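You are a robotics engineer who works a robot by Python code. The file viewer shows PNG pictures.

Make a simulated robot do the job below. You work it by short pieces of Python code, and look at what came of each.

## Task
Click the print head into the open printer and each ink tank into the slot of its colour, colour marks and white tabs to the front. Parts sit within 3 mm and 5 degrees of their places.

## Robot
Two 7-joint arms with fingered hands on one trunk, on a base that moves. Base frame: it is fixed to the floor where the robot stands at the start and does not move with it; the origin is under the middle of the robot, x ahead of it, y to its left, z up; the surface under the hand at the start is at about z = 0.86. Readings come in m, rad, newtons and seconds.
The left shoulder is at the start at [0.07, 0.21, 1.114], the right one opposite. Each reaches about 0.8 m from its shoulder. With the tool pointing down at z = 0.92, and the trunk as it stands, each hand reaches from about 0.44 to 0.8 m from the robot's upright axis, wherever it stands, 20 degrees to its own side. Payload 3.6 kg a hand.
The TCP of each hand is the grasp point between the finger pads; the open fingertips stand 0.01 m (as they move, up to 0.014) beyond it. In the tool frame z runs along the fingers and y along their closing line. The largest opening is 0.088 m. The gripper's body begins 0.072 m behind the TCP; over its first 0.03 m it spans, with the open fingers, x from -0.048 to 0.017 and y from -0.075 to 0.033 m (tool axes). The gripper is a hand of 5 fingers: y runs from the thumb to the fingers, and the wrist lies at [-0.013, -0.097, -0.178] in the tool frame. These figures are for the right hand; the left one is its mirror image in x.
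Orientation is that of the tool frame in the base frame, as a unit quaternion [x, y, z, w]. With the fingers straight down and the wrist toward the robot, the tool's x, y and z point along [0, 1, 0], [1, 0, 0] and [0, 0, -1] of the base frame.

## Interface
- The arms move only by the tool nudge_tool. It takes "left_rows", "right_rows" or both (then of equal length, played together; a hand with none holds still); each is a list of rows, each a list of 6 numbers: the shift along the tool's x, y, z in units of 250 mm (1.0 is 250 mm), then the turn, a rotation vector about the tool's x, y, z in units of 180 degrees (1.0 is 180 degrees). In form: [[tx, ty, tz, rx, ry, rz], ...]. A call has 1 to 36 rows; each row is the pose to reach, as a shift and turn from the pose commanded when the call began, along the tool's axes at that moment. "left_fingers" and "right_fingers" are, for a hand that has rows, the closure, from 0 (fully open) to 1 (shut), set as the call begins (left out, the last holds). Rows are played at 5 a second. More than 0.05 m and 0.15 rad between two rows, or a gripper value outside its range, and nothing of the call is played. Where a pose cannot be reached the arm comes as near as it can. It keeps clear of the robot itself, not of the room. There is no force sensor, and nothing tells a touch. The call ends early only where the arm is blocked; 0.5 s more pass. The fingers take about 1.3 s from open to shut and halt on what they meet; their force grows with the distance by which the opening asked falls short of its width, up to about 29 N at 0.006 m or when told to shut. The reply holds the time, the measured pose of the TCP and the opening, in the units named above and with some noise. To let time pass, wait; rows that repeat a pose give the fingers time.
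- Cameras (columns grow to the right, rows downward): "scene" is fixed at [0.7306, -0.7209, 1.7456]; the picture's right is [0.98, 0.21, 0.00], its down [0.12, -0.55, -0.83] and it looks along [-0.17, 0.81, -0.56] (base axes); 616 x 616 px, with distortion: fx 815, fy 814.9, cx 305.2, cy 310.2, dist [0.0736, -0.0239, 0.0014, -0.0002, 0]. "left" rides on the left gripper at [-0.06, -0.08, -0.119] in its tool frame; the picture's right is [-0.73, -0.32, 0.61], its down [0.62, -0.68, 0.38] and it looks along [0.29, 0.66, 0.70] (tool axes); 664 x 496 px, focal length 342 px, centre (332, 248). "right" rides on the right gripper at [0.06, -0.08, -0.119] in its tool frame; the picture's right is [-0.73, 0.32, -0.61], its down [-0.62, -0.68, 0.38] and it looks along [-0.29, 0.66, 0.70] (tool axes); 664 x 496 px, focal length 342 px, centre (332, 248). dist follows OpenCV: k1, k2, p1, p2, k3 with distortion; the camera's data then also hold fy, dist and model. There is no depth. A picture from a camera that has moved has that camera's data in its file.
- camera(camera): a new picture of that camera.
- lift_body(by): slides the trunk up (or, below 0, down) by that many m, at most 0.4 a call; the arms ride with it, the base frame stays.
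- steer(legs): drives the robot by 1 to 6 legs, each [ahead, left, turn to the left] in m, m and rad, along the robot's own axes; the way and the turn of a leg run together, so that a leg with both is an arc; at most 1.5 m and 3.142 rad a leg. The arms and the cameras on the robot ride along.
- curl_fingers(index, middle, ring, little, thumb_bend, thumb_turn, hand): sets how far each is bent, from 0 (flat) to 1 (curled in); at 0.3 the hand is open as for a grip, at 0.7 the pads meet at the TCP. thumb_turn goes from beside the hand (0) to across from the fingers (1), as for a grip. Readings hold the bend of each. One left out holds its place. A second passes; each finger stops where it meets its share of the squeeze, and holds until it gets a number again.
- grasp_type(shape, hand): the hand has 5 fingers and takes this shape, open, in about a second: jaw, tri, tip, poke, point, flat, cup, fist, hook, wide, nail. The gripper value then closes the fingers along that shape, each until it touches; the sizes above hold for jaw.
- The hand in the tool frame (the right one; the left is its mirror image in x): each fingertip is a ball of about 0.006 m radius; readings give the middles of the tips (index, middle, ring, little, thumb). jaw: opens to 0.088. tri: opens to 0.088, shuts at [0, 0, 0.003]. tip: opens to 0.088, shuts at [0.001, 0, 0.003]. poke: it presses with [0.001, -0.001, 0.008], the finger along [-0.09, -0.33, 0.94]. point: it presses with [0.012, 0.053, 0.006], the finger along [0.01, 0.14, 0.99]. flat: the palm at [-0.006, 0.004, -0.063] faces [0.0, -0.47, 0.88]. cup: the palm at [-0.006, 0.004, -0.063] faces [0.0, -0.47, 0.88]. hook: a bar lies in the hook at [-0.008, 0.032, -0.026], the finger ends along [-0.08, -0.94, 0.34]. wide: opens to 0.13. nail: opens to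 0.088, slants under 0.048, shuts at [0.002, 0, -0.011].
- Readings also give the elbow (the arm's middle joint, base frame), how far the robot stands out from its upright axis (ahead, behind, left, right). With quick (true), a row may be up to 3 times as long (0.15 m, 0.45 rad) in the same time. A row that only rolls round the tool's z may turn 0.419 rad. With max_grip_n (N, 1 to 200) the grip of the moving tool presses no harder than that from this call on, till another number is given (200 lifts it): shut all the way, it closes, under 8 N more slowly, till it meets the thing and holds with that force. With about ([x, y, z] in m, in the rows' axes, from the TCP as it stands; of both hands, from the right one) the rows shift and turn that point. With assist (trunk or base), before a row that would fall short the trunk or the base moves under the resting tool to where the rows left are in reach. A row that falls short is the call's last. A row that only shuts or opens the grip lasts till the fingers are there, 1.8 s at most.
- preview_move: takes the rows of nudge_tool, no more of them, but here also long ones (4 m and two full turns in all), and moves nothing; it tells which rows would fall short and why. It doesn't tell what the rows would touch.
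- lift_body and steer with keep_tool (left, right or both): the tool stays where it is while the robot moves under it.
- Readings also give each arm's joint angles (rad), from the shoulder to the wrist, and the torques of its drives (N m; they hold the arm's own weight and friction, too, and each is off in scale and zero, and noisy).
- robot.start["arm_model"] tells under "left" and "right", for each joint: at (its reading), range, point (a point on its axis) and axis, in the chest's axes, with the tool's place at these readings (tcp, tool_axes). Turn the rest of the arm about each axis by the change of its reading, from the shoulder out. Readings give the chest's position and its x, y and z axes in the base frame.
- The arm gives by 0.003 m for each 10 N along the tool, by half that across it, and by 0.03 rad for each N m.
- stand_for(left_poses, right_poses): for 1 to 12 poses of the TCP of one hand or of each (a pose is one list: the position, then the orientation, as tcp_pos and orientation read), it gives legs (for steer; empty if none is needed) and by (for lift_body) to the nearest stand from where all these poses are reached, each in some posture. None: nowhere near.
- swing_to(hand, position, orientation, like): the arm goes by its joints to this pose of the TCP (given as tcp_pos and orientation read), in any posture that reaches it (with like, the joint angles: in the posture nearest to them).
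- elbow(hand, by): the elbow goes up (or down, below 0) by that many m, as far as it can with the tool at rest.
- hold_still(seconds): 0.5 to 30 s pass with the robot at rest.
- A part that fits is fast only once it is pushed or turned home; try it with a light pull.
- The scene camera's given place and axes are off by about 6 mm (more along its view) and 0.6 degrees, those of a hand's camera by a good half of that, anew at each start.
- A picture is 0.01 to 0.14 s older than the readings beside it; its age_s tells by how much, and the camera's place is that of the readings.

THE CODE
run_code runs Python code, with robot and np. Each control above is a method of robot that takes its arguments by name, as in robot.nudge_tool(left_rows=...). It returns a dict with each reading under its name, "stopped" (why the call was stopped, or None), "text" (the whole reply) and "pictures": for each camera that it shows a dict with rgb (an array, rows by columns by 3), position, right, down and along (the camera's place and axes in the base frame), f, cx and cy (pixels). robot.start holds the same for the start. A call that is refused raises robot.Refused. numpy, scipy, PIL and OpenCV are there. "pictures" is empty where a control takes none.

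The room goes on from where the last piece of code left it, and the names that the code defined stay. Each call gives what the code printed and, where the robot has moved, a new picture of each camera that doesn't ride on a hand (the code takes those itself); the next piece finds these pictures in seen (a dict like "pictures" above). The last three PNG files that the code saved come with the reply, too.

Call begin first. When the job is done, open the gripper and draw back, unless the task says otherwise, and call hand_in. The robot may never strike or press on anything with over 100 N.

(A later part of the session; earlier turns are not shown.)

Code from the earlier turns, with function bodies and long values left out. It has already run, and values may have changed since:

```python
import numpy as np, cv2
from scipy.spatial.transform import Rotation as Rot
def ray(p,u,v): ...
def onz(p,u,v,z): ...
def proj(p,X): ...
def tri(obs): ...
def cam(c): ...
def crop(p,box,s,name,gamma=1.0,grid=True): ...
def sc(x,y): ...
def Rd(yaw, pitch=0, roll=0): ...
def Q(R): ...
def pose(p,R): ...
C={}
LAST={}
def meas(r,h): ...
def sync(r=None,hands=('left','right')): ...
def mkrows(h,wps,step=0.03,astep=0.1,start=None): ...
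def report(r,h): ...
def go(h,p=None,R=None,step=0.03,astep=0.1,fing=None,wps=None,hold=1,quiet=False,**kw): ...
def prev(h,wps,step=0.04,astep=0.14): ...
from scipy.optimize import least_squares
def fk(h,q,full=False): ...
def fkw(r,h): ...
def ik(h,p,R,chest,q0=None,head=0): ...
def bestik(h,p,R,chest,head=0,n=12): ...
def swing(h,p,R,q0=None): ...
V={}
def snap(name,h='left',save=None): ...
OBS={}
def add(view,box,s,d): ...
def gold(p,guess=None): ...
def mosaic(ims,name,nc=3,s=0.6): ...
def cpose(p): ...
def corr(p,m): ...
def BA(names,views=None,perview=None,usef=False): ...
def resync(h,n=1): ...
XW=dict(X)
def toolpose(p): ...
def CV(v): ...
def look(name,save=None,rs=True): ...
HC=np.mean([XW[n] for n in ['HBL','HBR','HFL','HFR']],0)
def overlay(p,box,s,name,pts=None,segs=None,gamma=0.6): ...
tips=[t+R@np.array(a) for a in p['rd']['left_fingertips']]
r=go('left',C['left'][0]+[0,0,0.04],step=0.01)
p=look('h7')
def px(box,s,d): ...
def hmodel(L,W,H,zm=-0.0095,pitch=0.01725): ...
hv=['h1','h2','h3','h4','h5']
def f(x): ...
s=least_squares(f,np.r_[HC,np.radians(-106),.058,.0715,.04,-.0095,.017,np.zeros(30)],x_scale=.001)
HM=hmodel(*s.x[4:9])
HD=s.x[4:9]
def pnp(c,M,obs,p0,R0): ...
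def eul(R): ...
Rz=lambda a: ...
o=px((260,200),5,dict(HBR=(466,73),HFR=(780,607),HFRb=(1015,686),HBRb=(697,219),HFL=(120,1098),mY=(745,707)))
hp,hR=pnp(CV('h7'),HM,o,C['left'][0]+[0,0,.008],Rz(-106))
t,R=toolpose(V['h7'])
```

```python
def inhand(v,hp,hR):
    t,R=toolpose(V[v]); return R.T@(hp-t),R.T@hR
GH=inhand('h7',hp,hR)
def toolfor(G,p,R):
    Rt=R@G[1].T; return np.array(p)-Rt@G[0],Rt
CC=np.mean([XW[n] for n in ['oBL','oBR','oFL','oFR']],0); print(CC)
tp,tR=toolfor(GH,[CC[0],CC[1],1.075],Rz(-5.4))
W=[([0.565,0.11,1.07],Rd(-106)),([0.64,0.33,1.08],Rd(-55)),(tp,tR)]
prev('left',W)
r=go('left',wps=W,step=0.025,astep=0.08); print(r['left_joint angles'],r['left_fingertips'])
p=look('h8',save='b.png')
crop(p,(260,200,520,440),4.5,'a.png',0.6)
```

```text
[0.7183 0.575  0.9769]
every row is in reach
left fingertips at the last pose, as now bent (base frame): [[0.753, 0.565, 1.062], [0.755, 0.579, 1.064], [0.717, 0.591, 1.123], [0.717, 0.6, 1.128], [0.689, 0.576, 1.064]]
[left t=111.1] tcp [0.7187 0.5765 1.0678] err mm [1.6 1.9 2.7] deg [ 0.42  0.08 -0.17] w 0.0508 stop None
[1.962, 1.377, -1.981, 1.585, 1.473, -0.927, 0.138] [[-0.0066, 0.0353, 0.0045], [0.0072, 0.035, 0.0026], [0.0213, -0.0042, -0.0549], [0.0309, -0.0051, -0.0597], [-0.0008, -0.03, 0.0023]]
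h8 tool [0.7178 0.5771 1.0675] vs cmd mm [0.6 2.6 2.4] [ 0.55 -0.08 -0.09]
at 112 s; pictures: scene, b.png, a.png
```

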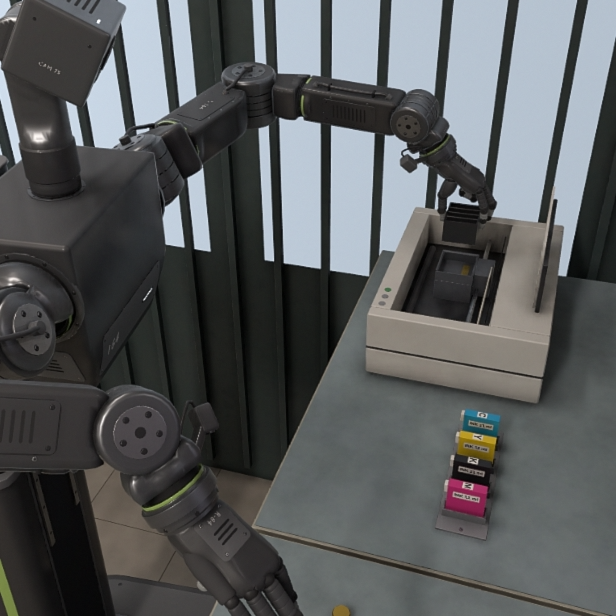

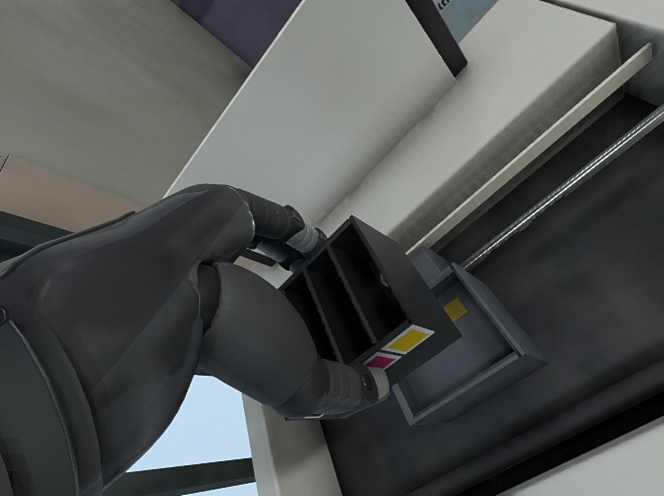

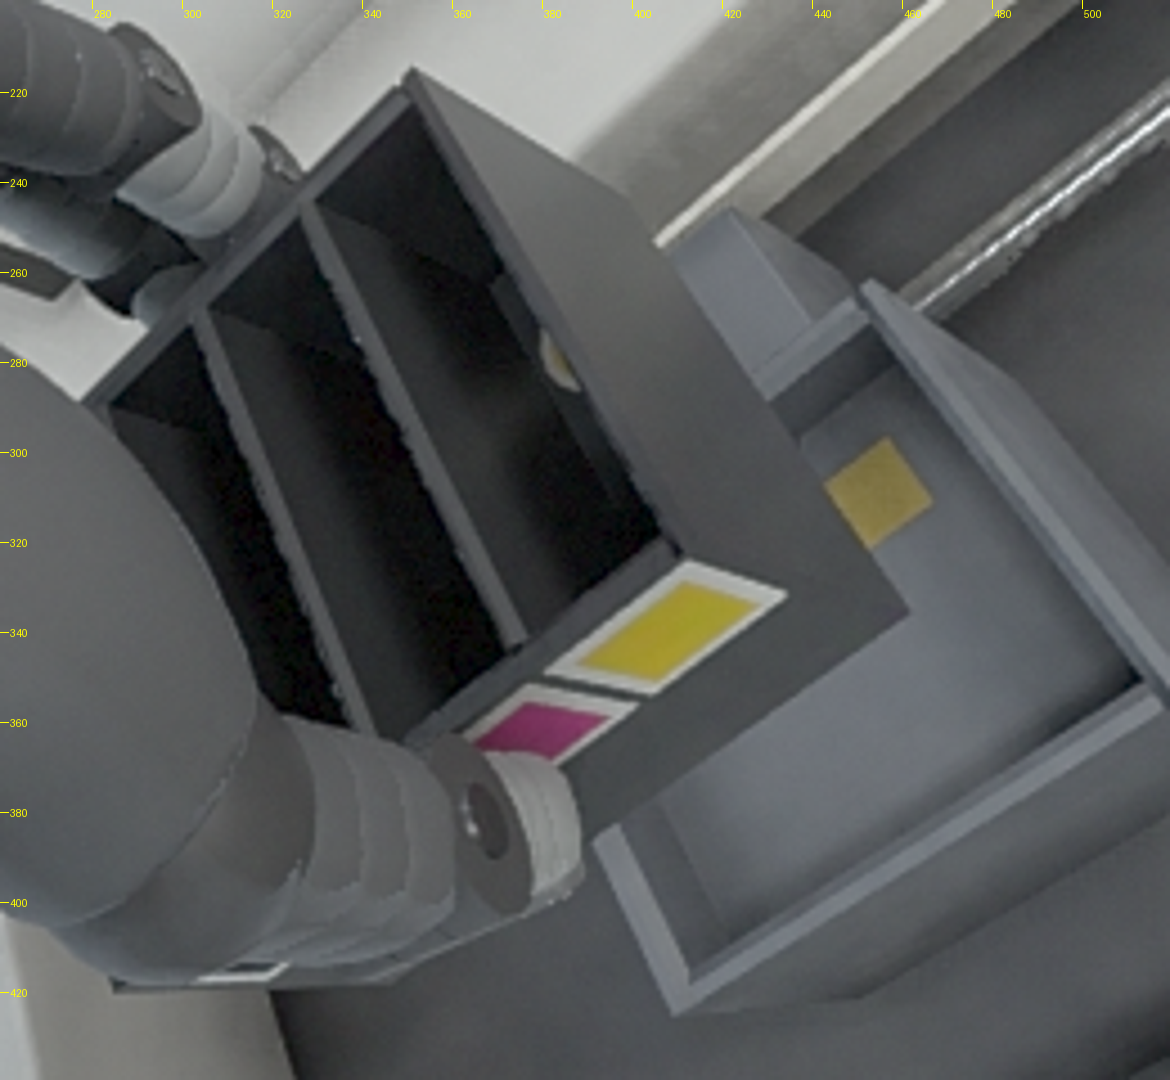

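```python
o=px((260,200),4.5,dict(HBR=(413,66),HFRb=(911,611),HBRb=(625,196),HFL=(113,992),mY=(668,631),HFLb=(392,984)))
hp,hR=pnp(CV('h8'),HM,o,C['left'][0]+[0,0,.008],Rz(-5.4)); print(hp,eul(hR))
GH=inhand('h8',hp,hR); print(GH[0])
tp,tR=toolfor(GH,[CC[0],CC[1],0.977+0.0394+0.008],Rz(-5.4))
r=go('left',tp,tR,step=0.01); p=look('h9')
def boxsegs(p0,R,L,W,H,col=(255,0,0)):
    c=[p0+R@np.array([a*L/2,b*W/2,z]) for z in(0,-H) for a,b in[(1,1),(1,-1),(-1,-1),(-1,1)]]
    return [(c[i],c[(i+1)%4],col) for i in range(4)]+[(c[4+i],c[4+(i+1)%4],col) for i in range(4)]+[(c[i],c[i+4],col) for i in range(4)]
crop(p,(260,200,540,440),4.5,'a.png',0.6)
t,R=toolpose(p)
overlay(CV('h9'),(260,200,540,440),4.5,'b.png',[XW[n] for n in XW if n[0] in 'obk'],boxsegs(t+R@GH[0],R@GH[1],*HD[:3],(0,255,0)))
```

```text
res [ 0.1  0.   0.   0.3  0.1 -0.4  0.5  0.1 -0.3 -0.3 -0.4  0.2]
[0.7184 0.578  1.0763] [-4.78  0.3  -0.23]
[ 0.0018  0.0004 -0.0087]
[left t=114.0] tcp [0.7184 0.5707 1.0143] err mm [ 0.7 -3.4 -1.3] deg [-0.11  0.09  0.03] w 0.0508 stop None
h9 tool [0.7179 0.5713 1.0141] vs cmd mm [ 0.2 -2.8 -1.5] [-0.14  0.07  0.11]
at 114 s; pictures: scene, a.png, b.png
```

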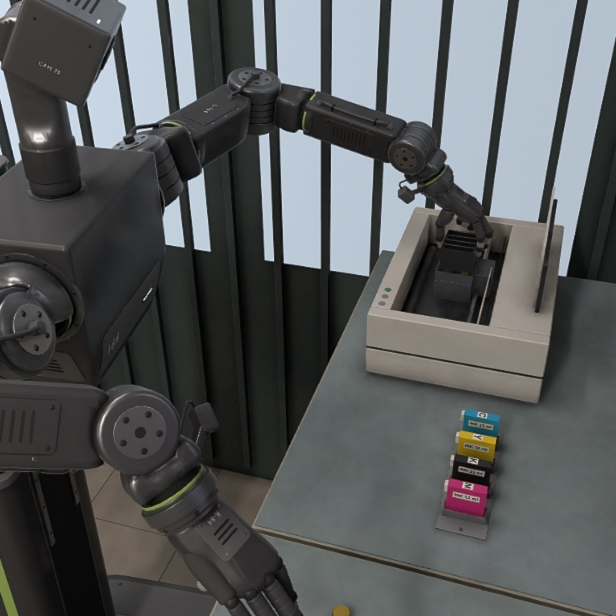

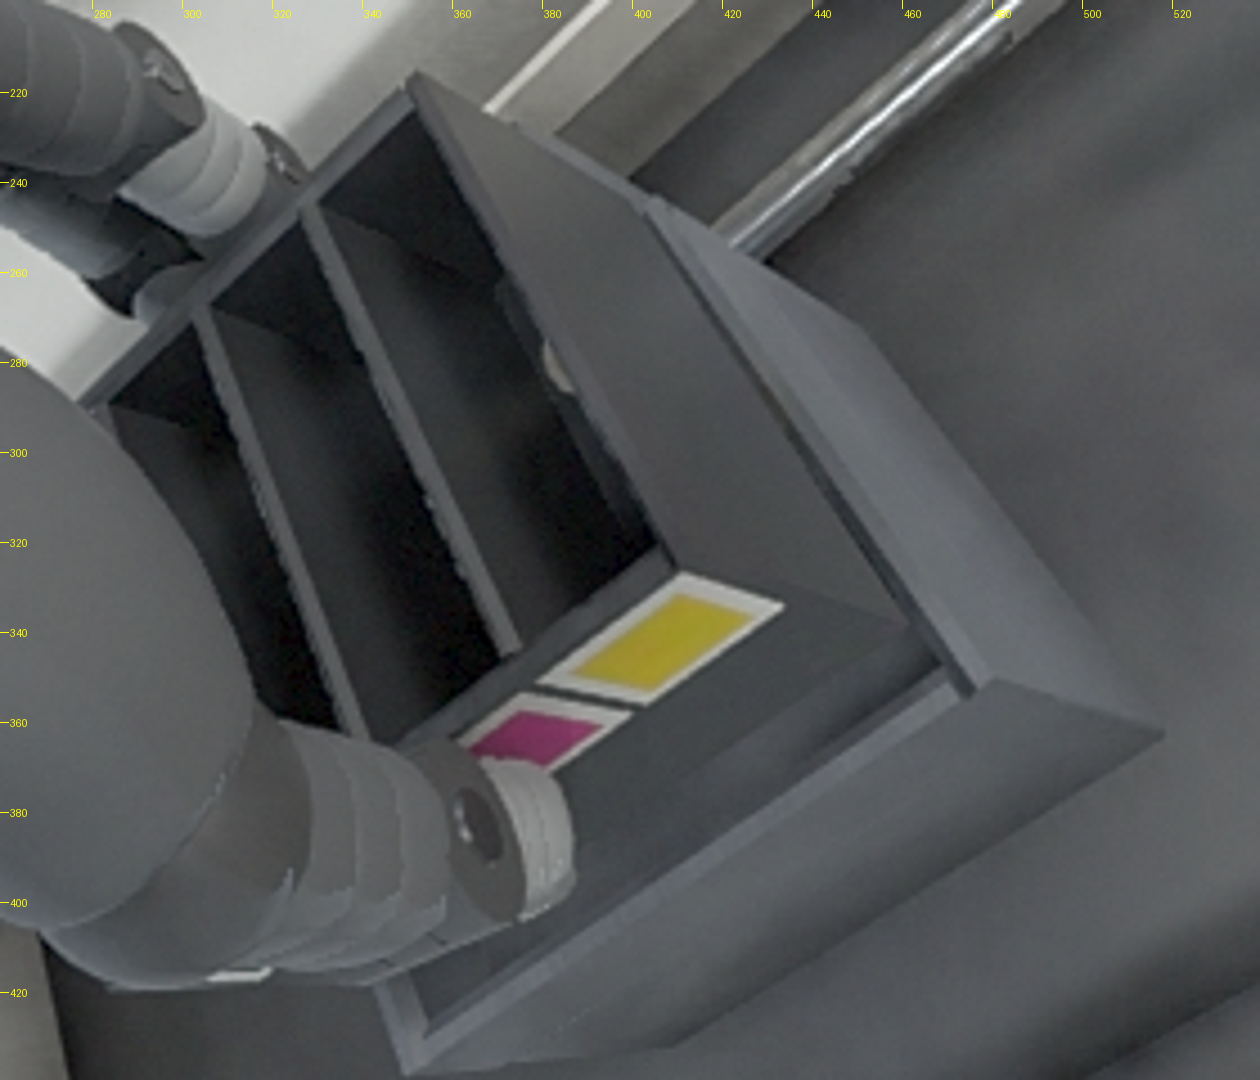

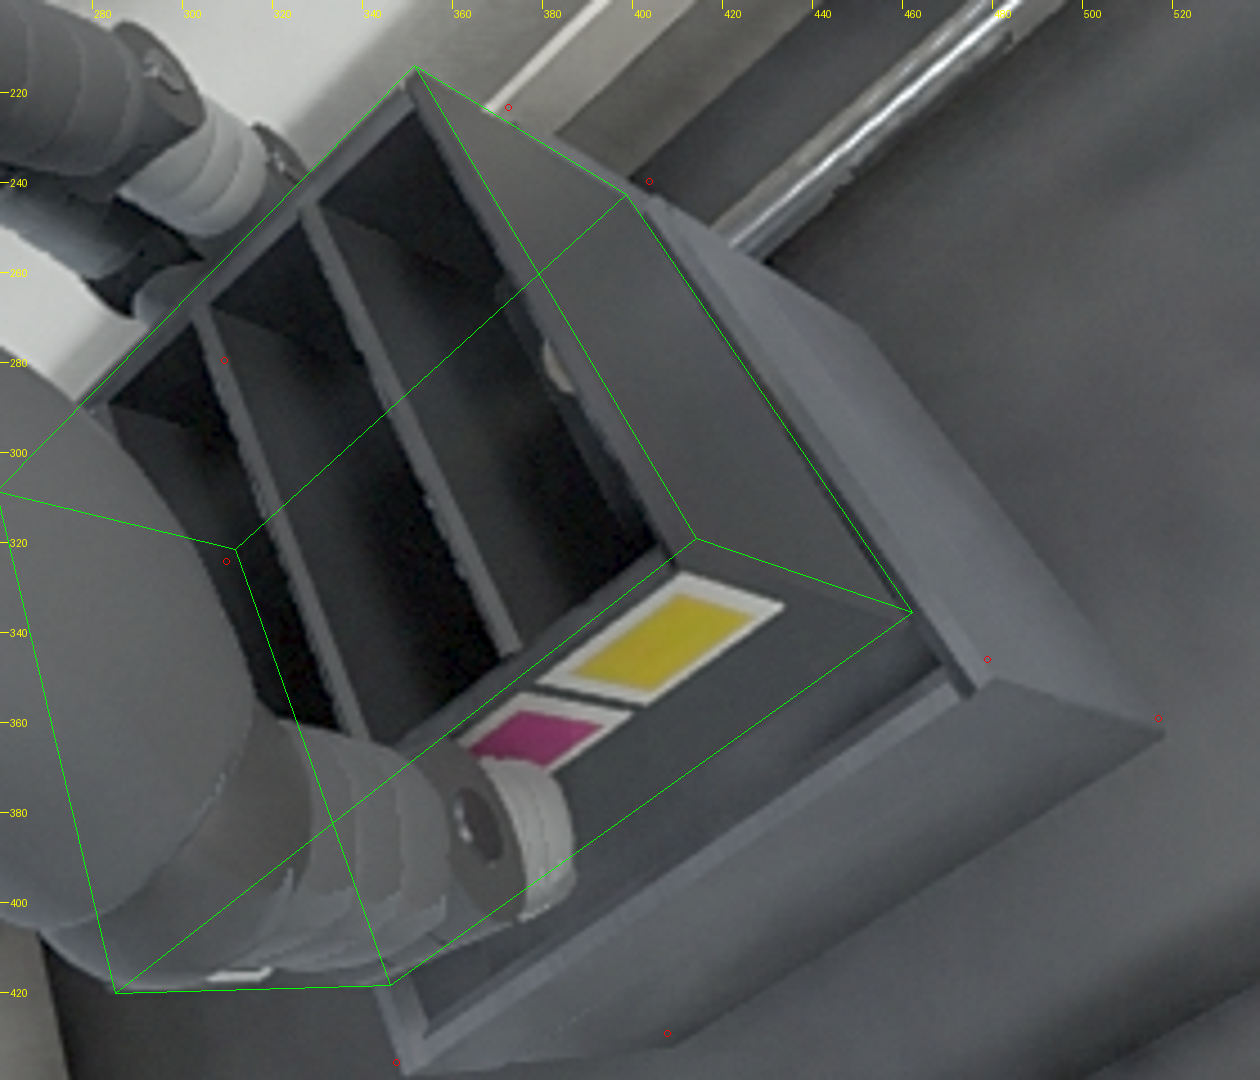

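```python
def cmodel(L,W,H): return dict(oBL=[L/2,W/2,0],oBR=[L/2,-W/2,0],oFL=[-L/2,W/2,0],oFR=[-L/2,-W/2,0],bFL=[-L/2,W/2,-H],bFR=[-L/2,-W/2,-H],bBR=[L/2,-W/2,-H])
CM=cmodel(0.0672,0.0802,0.057)
oc=px((260,200),4.5,dict(oBR=(657,194),oFR=(993,676),oFL=(406,1076),bFR=(1165,734),bFL=(675,1046),bBR=(860,326)))
cp,cR=pnp(CV('h9'),CM,oc,CC,Rz(-5.4)); print(cp,eul(cR))
o=px((260,200),4.5,dict(HBR=(416,70),HFRb=(909,626),HFL=(107,991),mY=(663,642),HFLb=(372,985),HFR=(692,553)))
hp,hR=pnp(CV('h9'),HM,o,C['left'][0]+[0,0,.008],Rz(-5.4)); print(hp,eul(hR))
print('rel',cR.T@(hp-cp),eul(cR.T@hR))
r=robot.hold_still(seconds=3); print(r['left_fingertips'],r['left_bend'])
p=look('h10'); crop(p,(260,200,540,440),4.5,'a.png',0.6)
```

```text
res [-0.3  0.7 -0.2  0.2  0.6 -0.9  1.3 -0.2 -1.1  0.6 -0.6 -0.5]
[0.7176 0.5761 0.9746] [-5.3   0.01  0.14]
res [ 0.3 -0.2 -0.8  0.  -0.7  0.2 -0.2  0.   1.1 -0.1  0.4 -0. ]
[0.7185 0.5726 1.0232] [-6.27 -0.14  0.5 ]
rel [ 0.0012 -0.0033  0.0486] [-0.97 -0.15  0.36]
[[-0.0072, 0.0353, 0.0048], [0.008, 0.0352, 0.0031], [0.0213, -0.0042, -0.0549], [0.0309, -0.0051, -0.0597], [-0.0007, -0.0304, 0.003]] [0.43, 0.44, 1.0, 1.0, 0.51, 1.0]
h10 tool [0.7178 0.5713 1.0141] vs cmd mm [-0.1  0.   0. ] [-0. -0.  0.]
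at 118 s; pictures: scene, a.png
```

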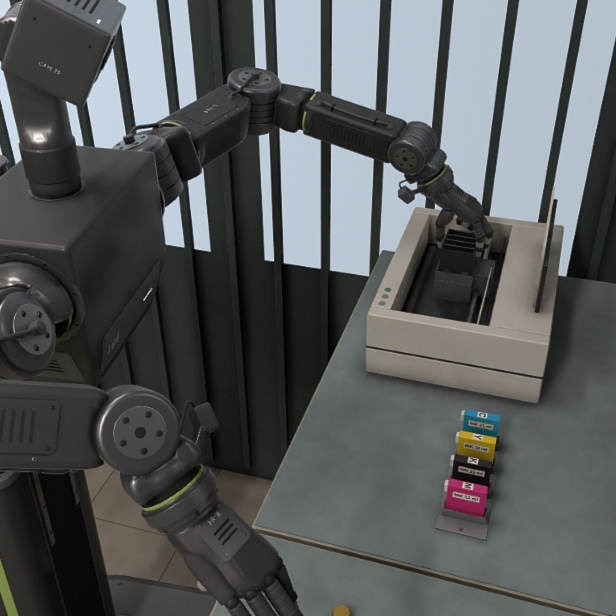

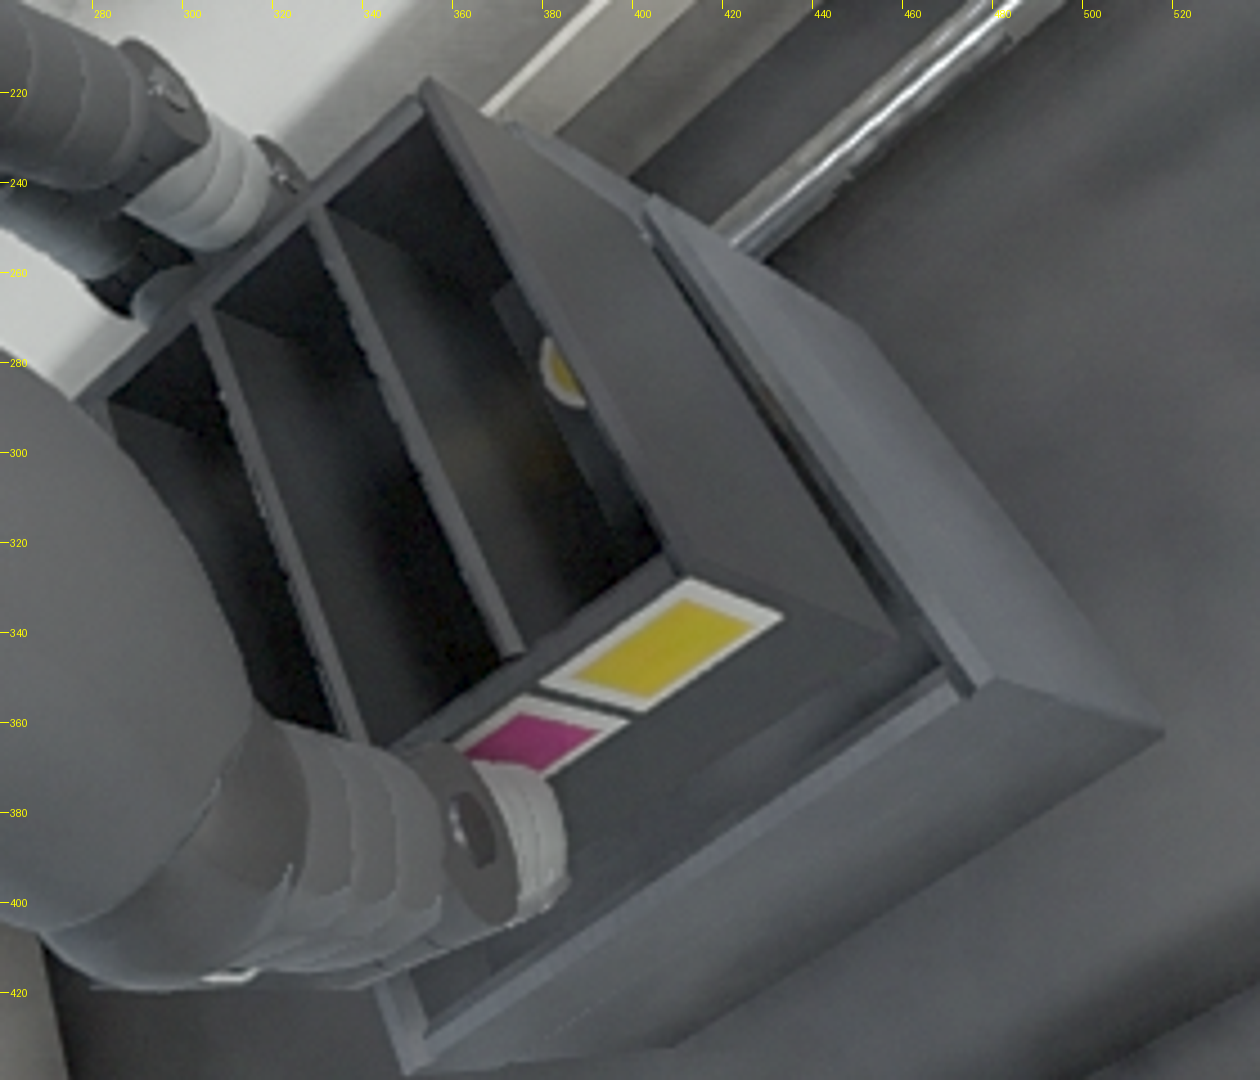

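```python
def qsnap(name,h='left'):
    p=cam(h); p['rd']=LAST['r']; p['h']=h; V[name]=p; return p
p=qsnap('h11'); crop(p,(260,200,540,440),4.5,'a.png',0.6)
print(np.abs(p['rgb'].astype(int)-V['h10']['rgb']).mean(),np.abs(V['h9']['rgb'].astype(int)-V['h10']['rgb']).mean())
```

```text
1.683706600595932 1.5505145582329318
at 118 s; pictures: a.png
```

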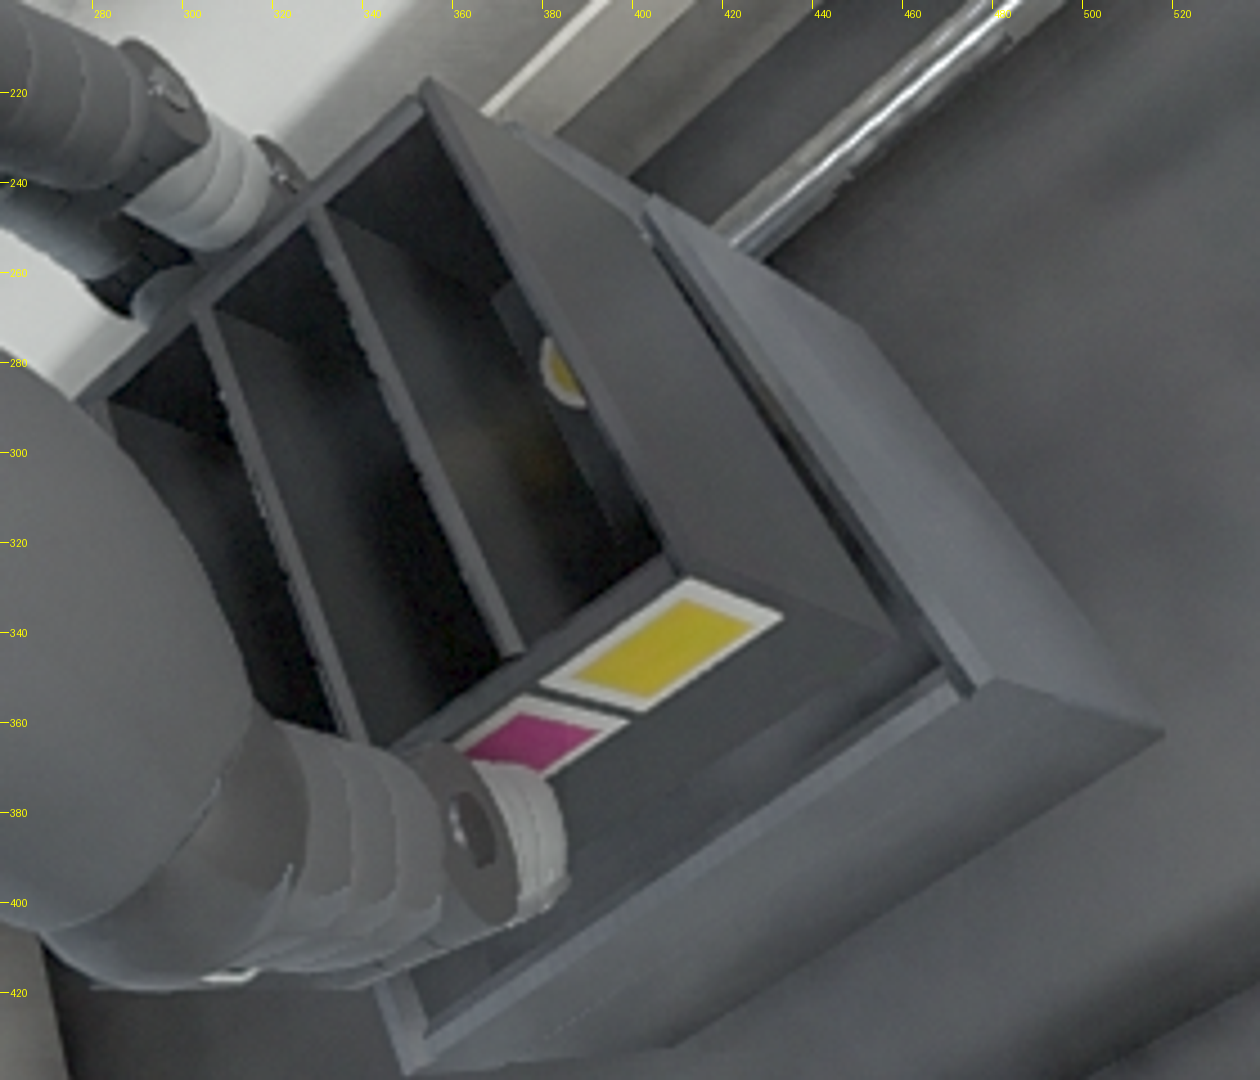

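```python
o=px((260,200),4.5,dict(HBR=(429,76),HFRb=(897,636),HFL=(91,991),mY=(663,650),HFLb=(358,989),HFR=(699,560)))
hp,hR=pnp(CV('h11'),HM,o,C['left'][0]+[0,0,.008],Rz(-5.4)); print(hp,eul(hR))
print('rel',cR.T@(hp-cp),eul(cR.T@hR))
GH=inhand('h11',hp,hR)
cp0=np.array([0.7178,0.5759,0.975])
tp,tR=toolfor(GH,cp0+[0,0,0.0394+0.003],Rz(-5.35))
r=go('left',tp,tR,step=0.003,astep=0.03); p=qsnap('h12'); t,R=toolpose(p); print(t,t-tp)
crop(p,(260,200,540,440),4.5,'a.png',0.6)
```

```text
res [-0.5 -0.2 -0.1  0.7  0.2 -0.2 -0.1 -0.2  0.1 -0.   0.3 -0. ]
[0.7185 0.5727 1.0231] [-6.61 -0.16  2.53]
rel [ 0.0012 -0.0032  0.0485] [-1.31 -0.17  2.39]
[left t=119.0] tcp [0.7182 0.5716 1.0086] err mm [ 1.1 -2.5  0.1] deg [-0.11  0.07 -0.26] w 0.0532 stop None
[0.7189 0.5742 1.01  ] [0.0018 0.0001 0.0015]
at 119 s; pictures: scene, a.png
```

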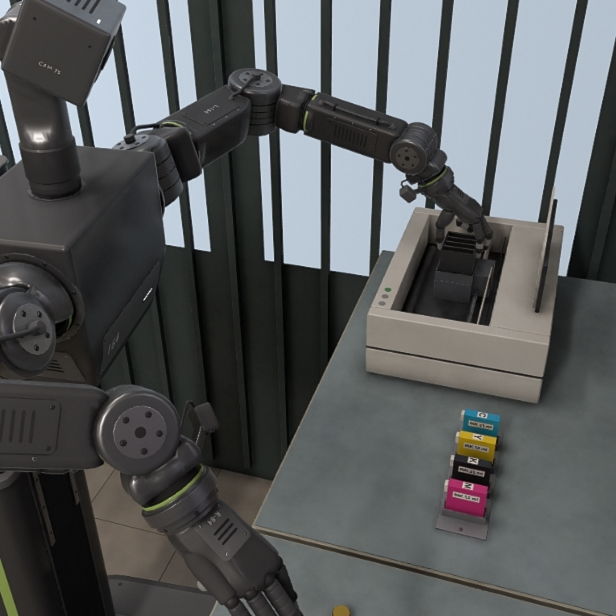

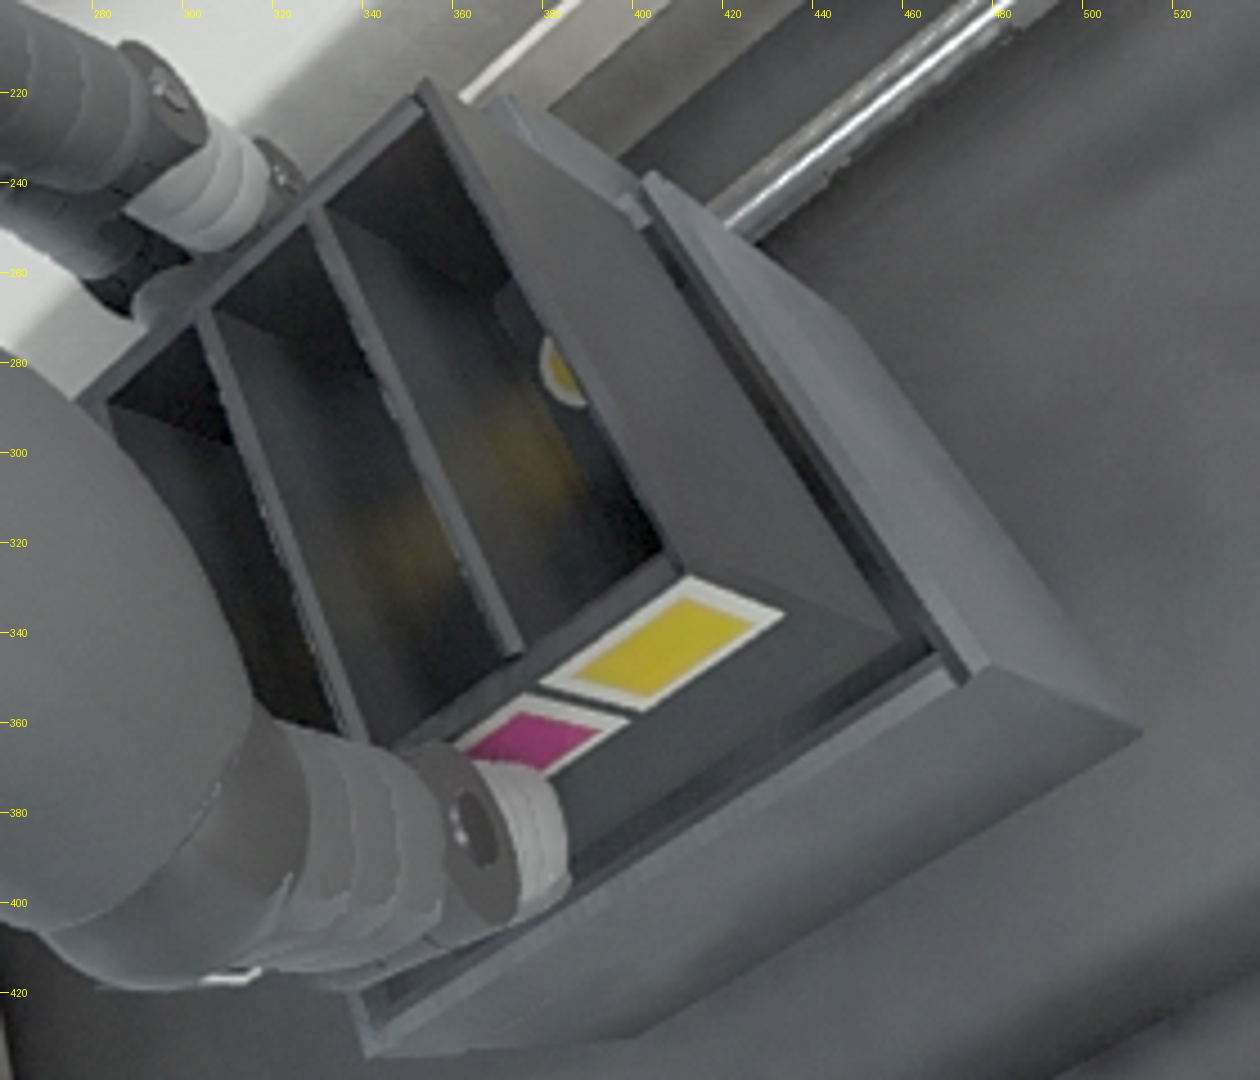

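```python
oc=px((260,200),4.5,dict(oBR=(654,169),oFR=(989,665),oFL=(367,1058),bFR=(1143,732),bFL=(638,1036),bBR=(848,313)))
cp,cR=pnp(CV('h12'),CM,oc,CC,Rz(-5.4)); print(cp,eul(cR))
o=px((260,200),4.5,dict(HBR=(428,75),HFRb=(899,635),HFL=(94,990),mY=(663,648),HFLb=(360,988),HFR=(699,559)))
hp,hR=pnp(CV('h12'),HM,o,C['left'][0]+[0,0,.008],Rz(-5.4)); print(hp,eul(hR))
print('rel',cR.T@(hp-cp),eul(cR.T@hR),'bottom',cR.T@(hp+hR@[0,0,-HD[2]]-cp))
```

```text
res [-0.2  0.6 -0.4  0.2  0.9 -0.7  1.8 -0.1 -1.6  0.4 -0.8 -0.4]
[0.7194 0.5763 0.9768] [-5.44 -0.2  -0.37]
res [-0.4 -0.1 -0.2  0.5 -0.  -0.1  0.  -0.1  0.3 -0.1  0.2 -0.1]
[0.7203 0.5767 1.0196] [-5.51  0.13 -0.4 ]
rel [0.0009 0.0003 0.0428] [-0.07  0.33 -0.03] bottom [0.0007 0.0003 0.0034]
at 119 s; pictures: none, as the robot has not moved
```

```python
p0=C['left'][0].copy()
r=go('left',wps=[(p0+[-.0007,-.0003,-.001],None),(p0+[-.0007,-.0003,-.010],None)],step=0.002); p=qsnap('h13'); t,R=toolpose(p); print(t,t-C['left'][0]); print(r['left_joint torques'],r['left_fingertips'])
crop(p,(260,180,540,440),4.5,'a.png',0.6)
```

```text
[left t=121.0] tcp [0.718  0.572  1.0013] err mm [ 1.6 -1.8  2.8] deg [-0.2  -0.01 -0.26] w 0.0532 stop None
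[0.717  0.5735 1.0015] [ 0.0007 -0.0003  0.003 ]
[6.35, -1.42, 4.23, 0.41, -0.35, 0.35, 0.11] [[-0.0072, 0.0353, 0.0048], [0.008, 0.0352, 0.0031], [0.0213, -0.0042, -0.0549], [0.0309, -0.0051, -0.0597], [0.0007, -0.0285, 0.0032]]
at 121 s; pictures: scene, a.png
```

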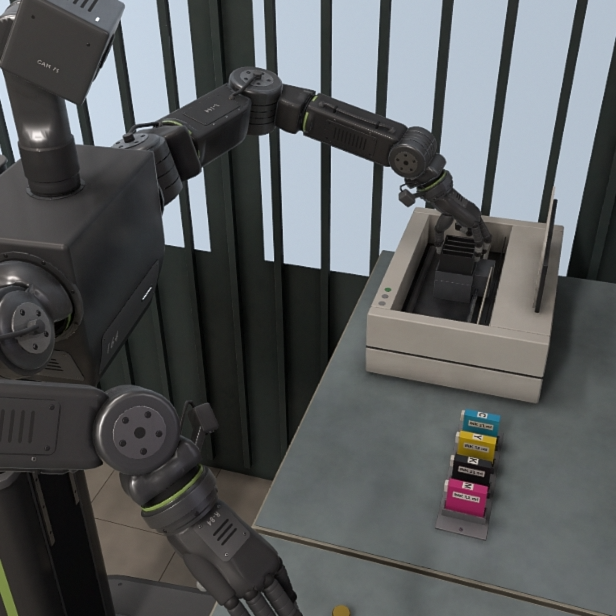

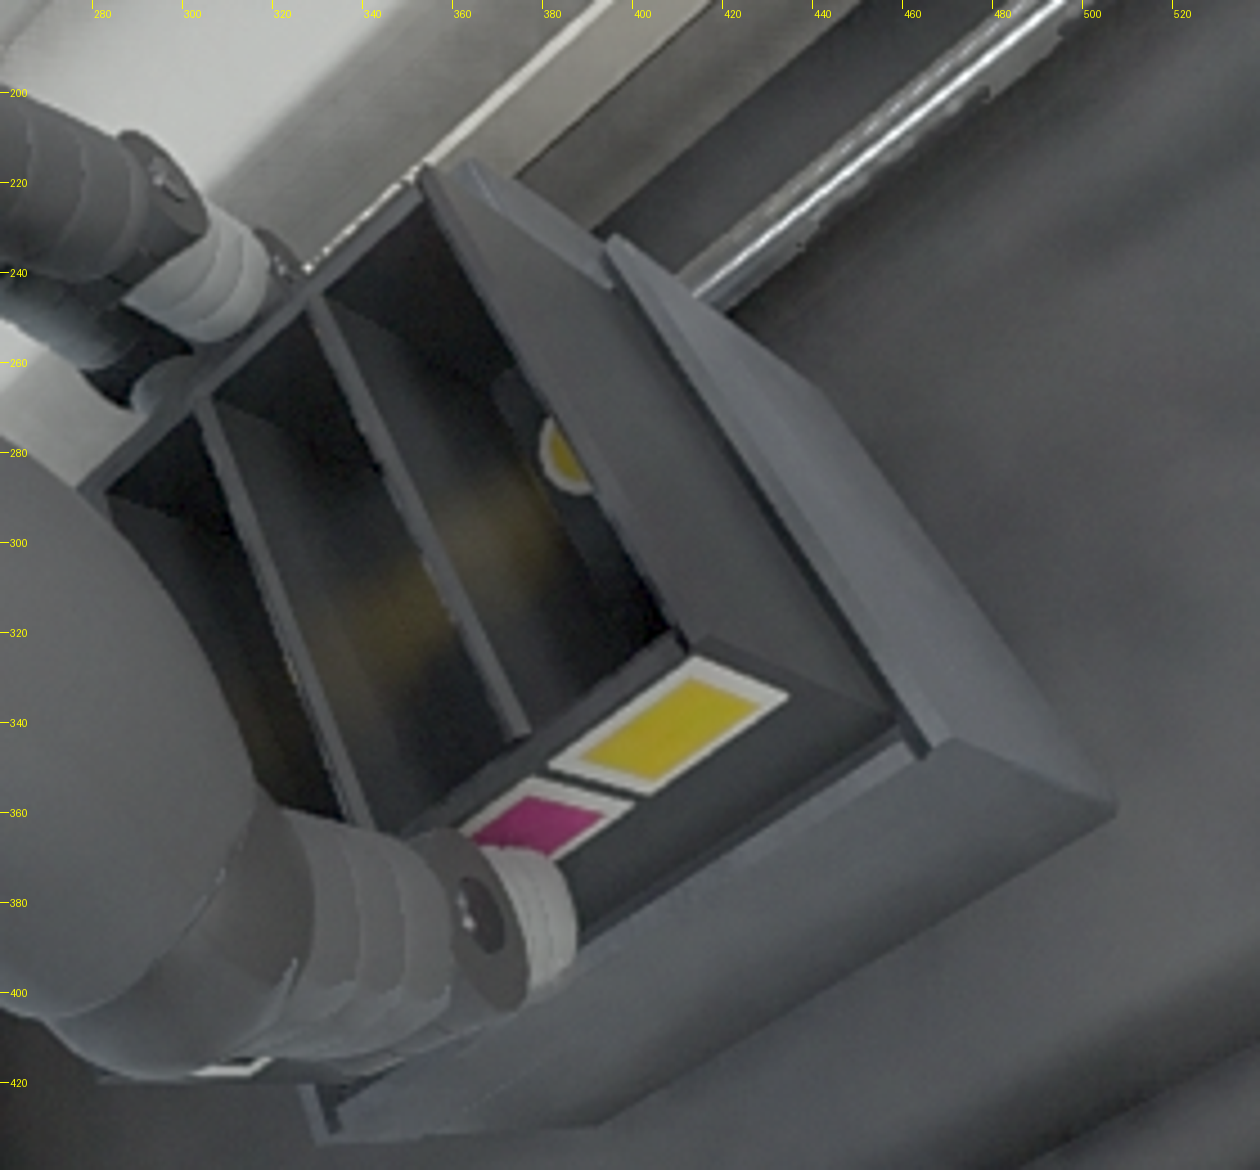

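```python
def jac(r,h='left'):
    q=np.array(r[h+'_joint angles']); p0,R0_=fk(h,q); J=np.zeros((6,7))
    for i in range(7):
        d=q.copy(); d[i]+=1e-5; p,R=fk(h,d); J[:3,i]=(p-p0)/1e-5; J[3:,i]=Rot.from_matrix(R@R0_.T).as_rotvec()/1e-5
    return J
def force(r,tau0,h='left'):
    J=jac(r,h)[:3]; w=np.array([.15,.15,.15,.12,.03,.025,.015])*2+.02
    dt=np.array(r[h+'_joint torques'])-tau0
    return -np.linalg.lstsq(J.T/w[:,None],dt/w,rcond=None)[0]
tau0=np.array(r['left_joint torques'])
for i in range(3):
    r=go('left',C['left'][0]+[0,0,-.004],step=0.002,quiet=True); p=qsnap('h14'); t,R=toolpose(p); print(t,np.round((t-C['left'][0])*1e3,1),'F',force(r,tau0),r['left_gripper_width'])
crop(p,(260,180,540,440),4.5,'a.png',0.6)
```

```text
[0.7181 0.5734 0.9981] [ 1.7 -0.4  3.5] F [0.7406 0.7425 0.1463] 0.0532
[0.7164 0.5728 0.9966] [ 0.  -1.   6.1] F [0.1963 0.7696 5.077 ] 0.0532
[0.7168 0.5722 0.9947] [ 0.5 -1.5  8.2] F [-0.3409  0.5776 10.4665] 0.0532
at 123 s; pictures: scene, a.png
```

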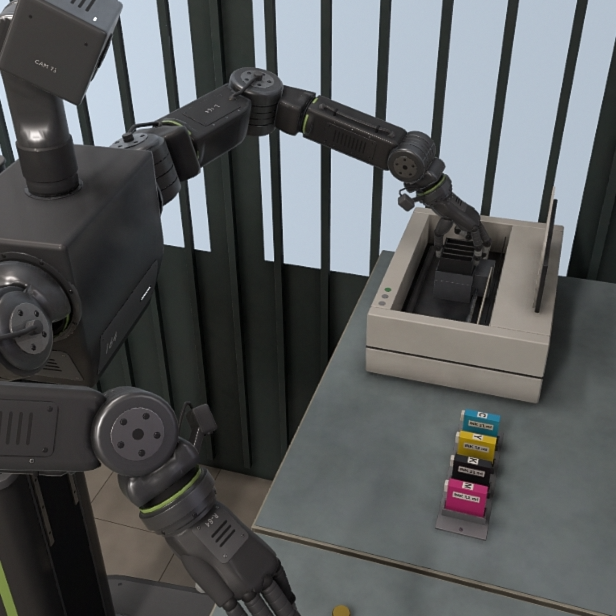

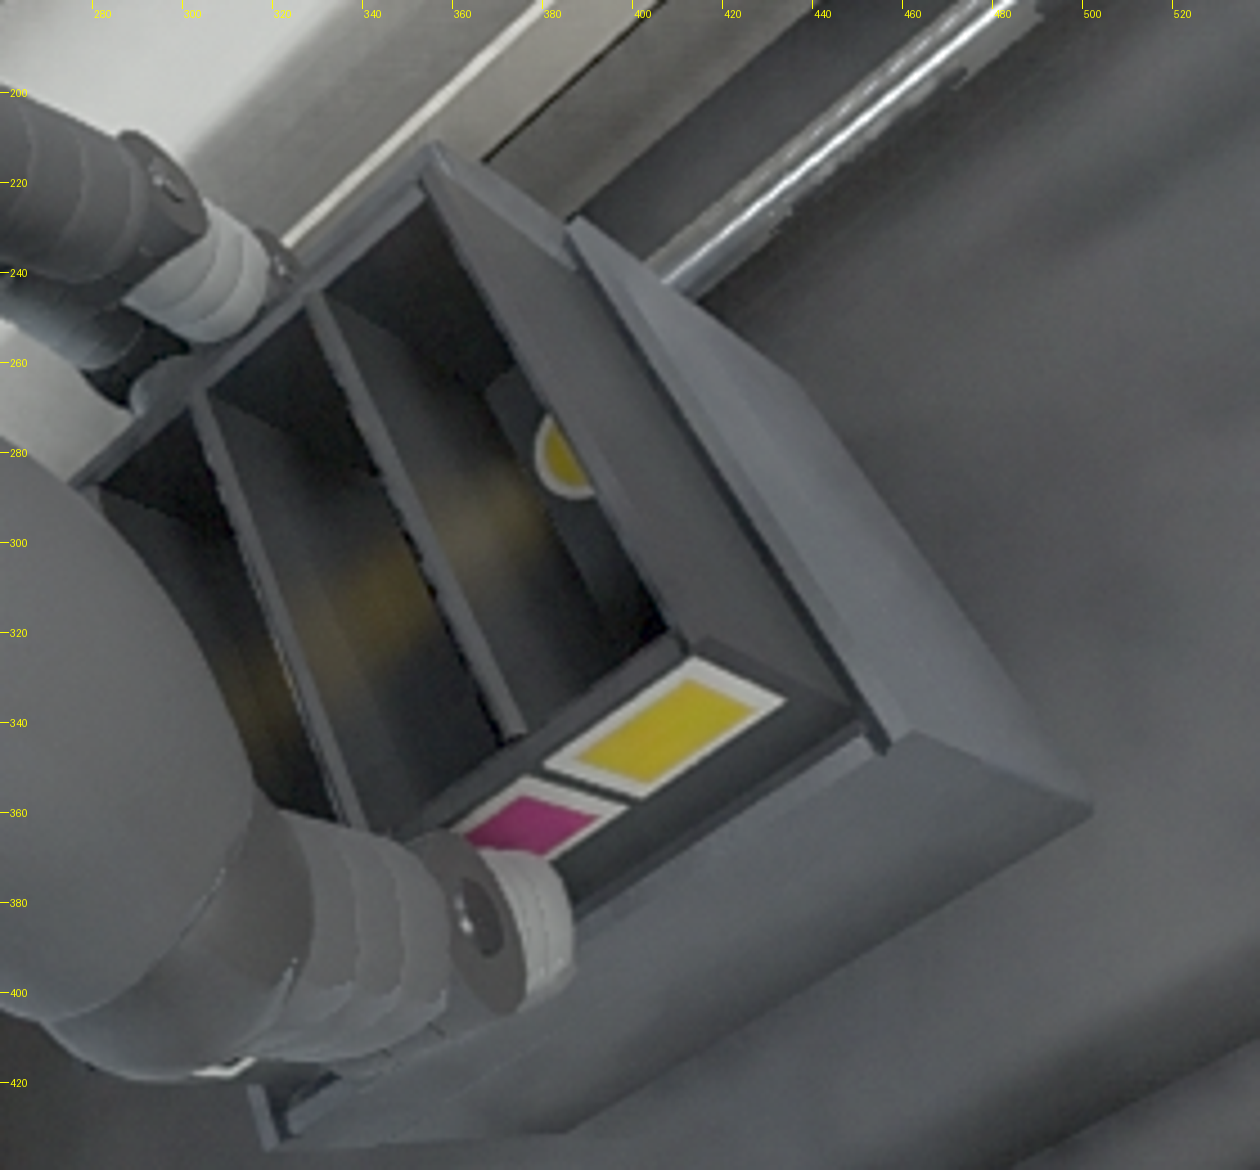

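```python
def relpose(v,box,s,oc,oh):
    cp,cR=pnp(CV(v),CM,px(box,s,oc),CC,Rz(-5.4))
    hp,hR=pnp(CV(v),HM,px(box,s,oh),CC+[0,0,.025],Rz(-5.4))
    print('carr',cp,eul(cR),'head',hp,eul(hR)); print('rel',cR.T@(hp-cp),eul(cR.T@hR),'bottom',cR.T@(hp+hR@[0,0,-HD[2]]-cp))
relpose('h14',(260,180),4.5,dict(oBR=(580,214),oFR=(908,728),oFL=(270,1152),bFR=(1094,808),bFL=(570,1131),bBR=(795,381)),dict(HBR=(428,165),mY=(664,731),HFR=(701,636)))
```

```text
res [-0.5  1.3  0.1  0.1  0.5 -1.1  1.6  0.1 -1.3  0.7 -0.7 -1.1]
res [ 0. -0. -0.  0.  0.  0.]
carr [0.7182 0.5746 0.975 ] [-5.17  0.1  -0.08] head [0.7176 0.5732 1.004 ] [-4.65  1.19  0.53]
rel [-0.0005 -0.0015  0.029 ] [0.52 1.09 0.6 ] bottom [-0.0013 -0.0011 -0.0104]
at 123 s; pictures: none, as the robot has not moved
```

```python
for i in range(4):
    r=go('left',C['left'][0]+[0,0,-.003],step=0.0015,quiet=True); p=qsnap('h15'); t,R=toolpose(p); F=force(r,tau0); print(t,np.round((t-C['left'][0])*1e3,1),'F',F,r['left_gripper_width'],r['chest position'])
    if F[2]>28 or r['stopped']: break
crop(p,(260,180,540,440),4.5,'a.png',0.6)
```

```text
[0.7174 0.5729 0.9922] [ 1.  -0.8  8.7] F [ 1.5418  1.2798 11.0279] 0.0512 [0.1768, 0.0987, 1.2345]
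[0.7173 0.5735 0.9894] [ 1.  -0.2  8.8] F [ 0.6791  2.1162 10.6304] 0.0509 [0.1777, 0.1004, 1.2347]
[0.7172 0.5729 0.9888] [ 0.8 -0.9 11.3] F [ 0.4568  2.862  15.1109] 0.0506 [0.1753, 0.1005, 1.2358]
[0.7176 0.5727 0.9874] [ 1.3 -1.  12.8] F [-1.2122  2.7149 18.8332] 0.0506 [0.1765, 0.0993, 1.2354]
at 126 s; pictures: scene, a.png
```

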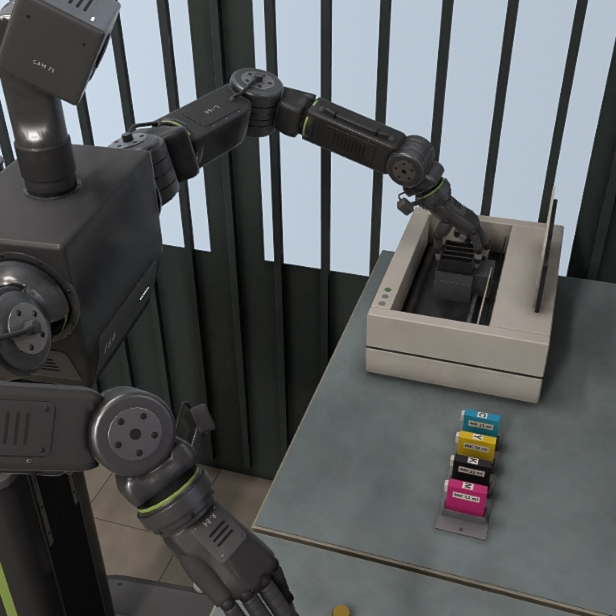

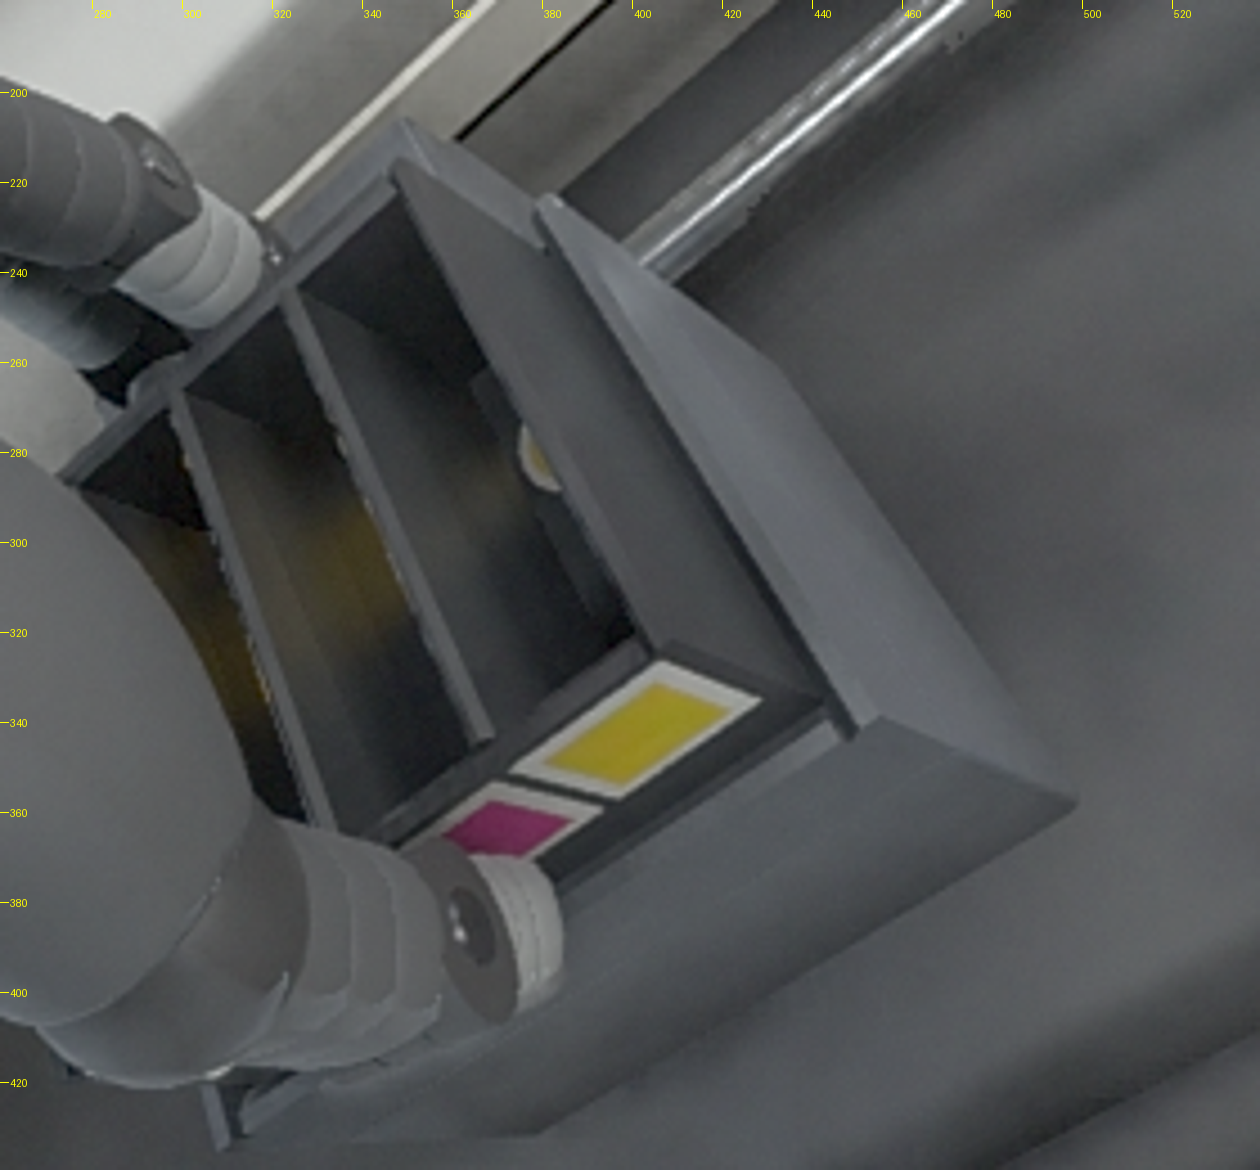

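```python
relpose('h15',(260,180),4.5,dict(oBR=(552,192),oFR=(883,713),oFL=(223,1152),bFR=(1078,802),bFL=(543,1133),bBR=(775,365)),dict(HBR=(402,157),mY=(636,734),HFR=(670,639),HFL=(62,1078)))
print(r['left_fingertips'])
```

```text
res [-0.5  0.7 -0.2  0.2  1.  -0.9  1.6  0.  -1.7  0.8 -0.5 -0.8]
res [ 0.2 -0.  -0.2 -0.4  0.   0.3  0.   0.2]
carr [0.7192 0.5754 0.9747] [-5.08 -0.18  0.26] head [0.7192 0.5756 0.9991] [-5.24 -0.12  0.01]
rel [0.0001 0.0002 0.0244] [-0.16  0.06 -0.25] bottom [ 0.0001  0.0001 -0.015 ]
[[-0.0064, 0.0348, 0.0046], [0.0084, 0.0355, 0.0015], [0.0213, -0.0042, -0.0549], [0.0309, -0.0051, -0.0597], [0.0008, -0.0298, 0.0017]]
at 126 s; pictures: none, as the robot has not moved
```

```python
r=go('left',C['left'][0]+[0,0,.008],step=0.002,quiet=True); p=qsnap('h16'); t,R=toolpose(p); F=force(r,tau0); print(t,np.round((t-C['left'][0])*1e3,1),'F',F,r['left_gripper_width'])
for i in range(5):
    r=go('left',C['left'][0]+[0,0,.002],step=0.002,quiet=True); p=qsnap('h16'); t,R=toolpose(p); F=force(r,tau0); print(t,np.round((t-C['left'][0])*1e3,1),'F',F,r['left_gripper_width'])
    if F[2]<-5.5 or r['stopped']: break
crop(p,(260,180,540,440),4.5,'a.png',0.6)
```

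```text
[0.7175 0.574  0.9888] [1.1 0.3 6.2] F [1.0183 0.4055 2.3883] 0.0506
[0.7175 0.5743 0.989 ] [1.1 0.5 4.5] F [ 0.6017 -0.7257 -0.0611] 0.0506
[0.7184 0.574  0.9893] [2.  0.3 2.8] F [ 0.3009  0.122  -1.5754] 0.0506
[0.7172 0.5737 0.99  ] [ 0.8 -0.1  1.5] F [-0.1496 -2.0202 -4.8947] 0.0504
[0.7176 0.5743 0.9904] [ 1.2  0.6 -0.1] F [  0.6973  -2.4054 -10.188 ] 0.0504
at 130 s; pictures: scene, a.png
```

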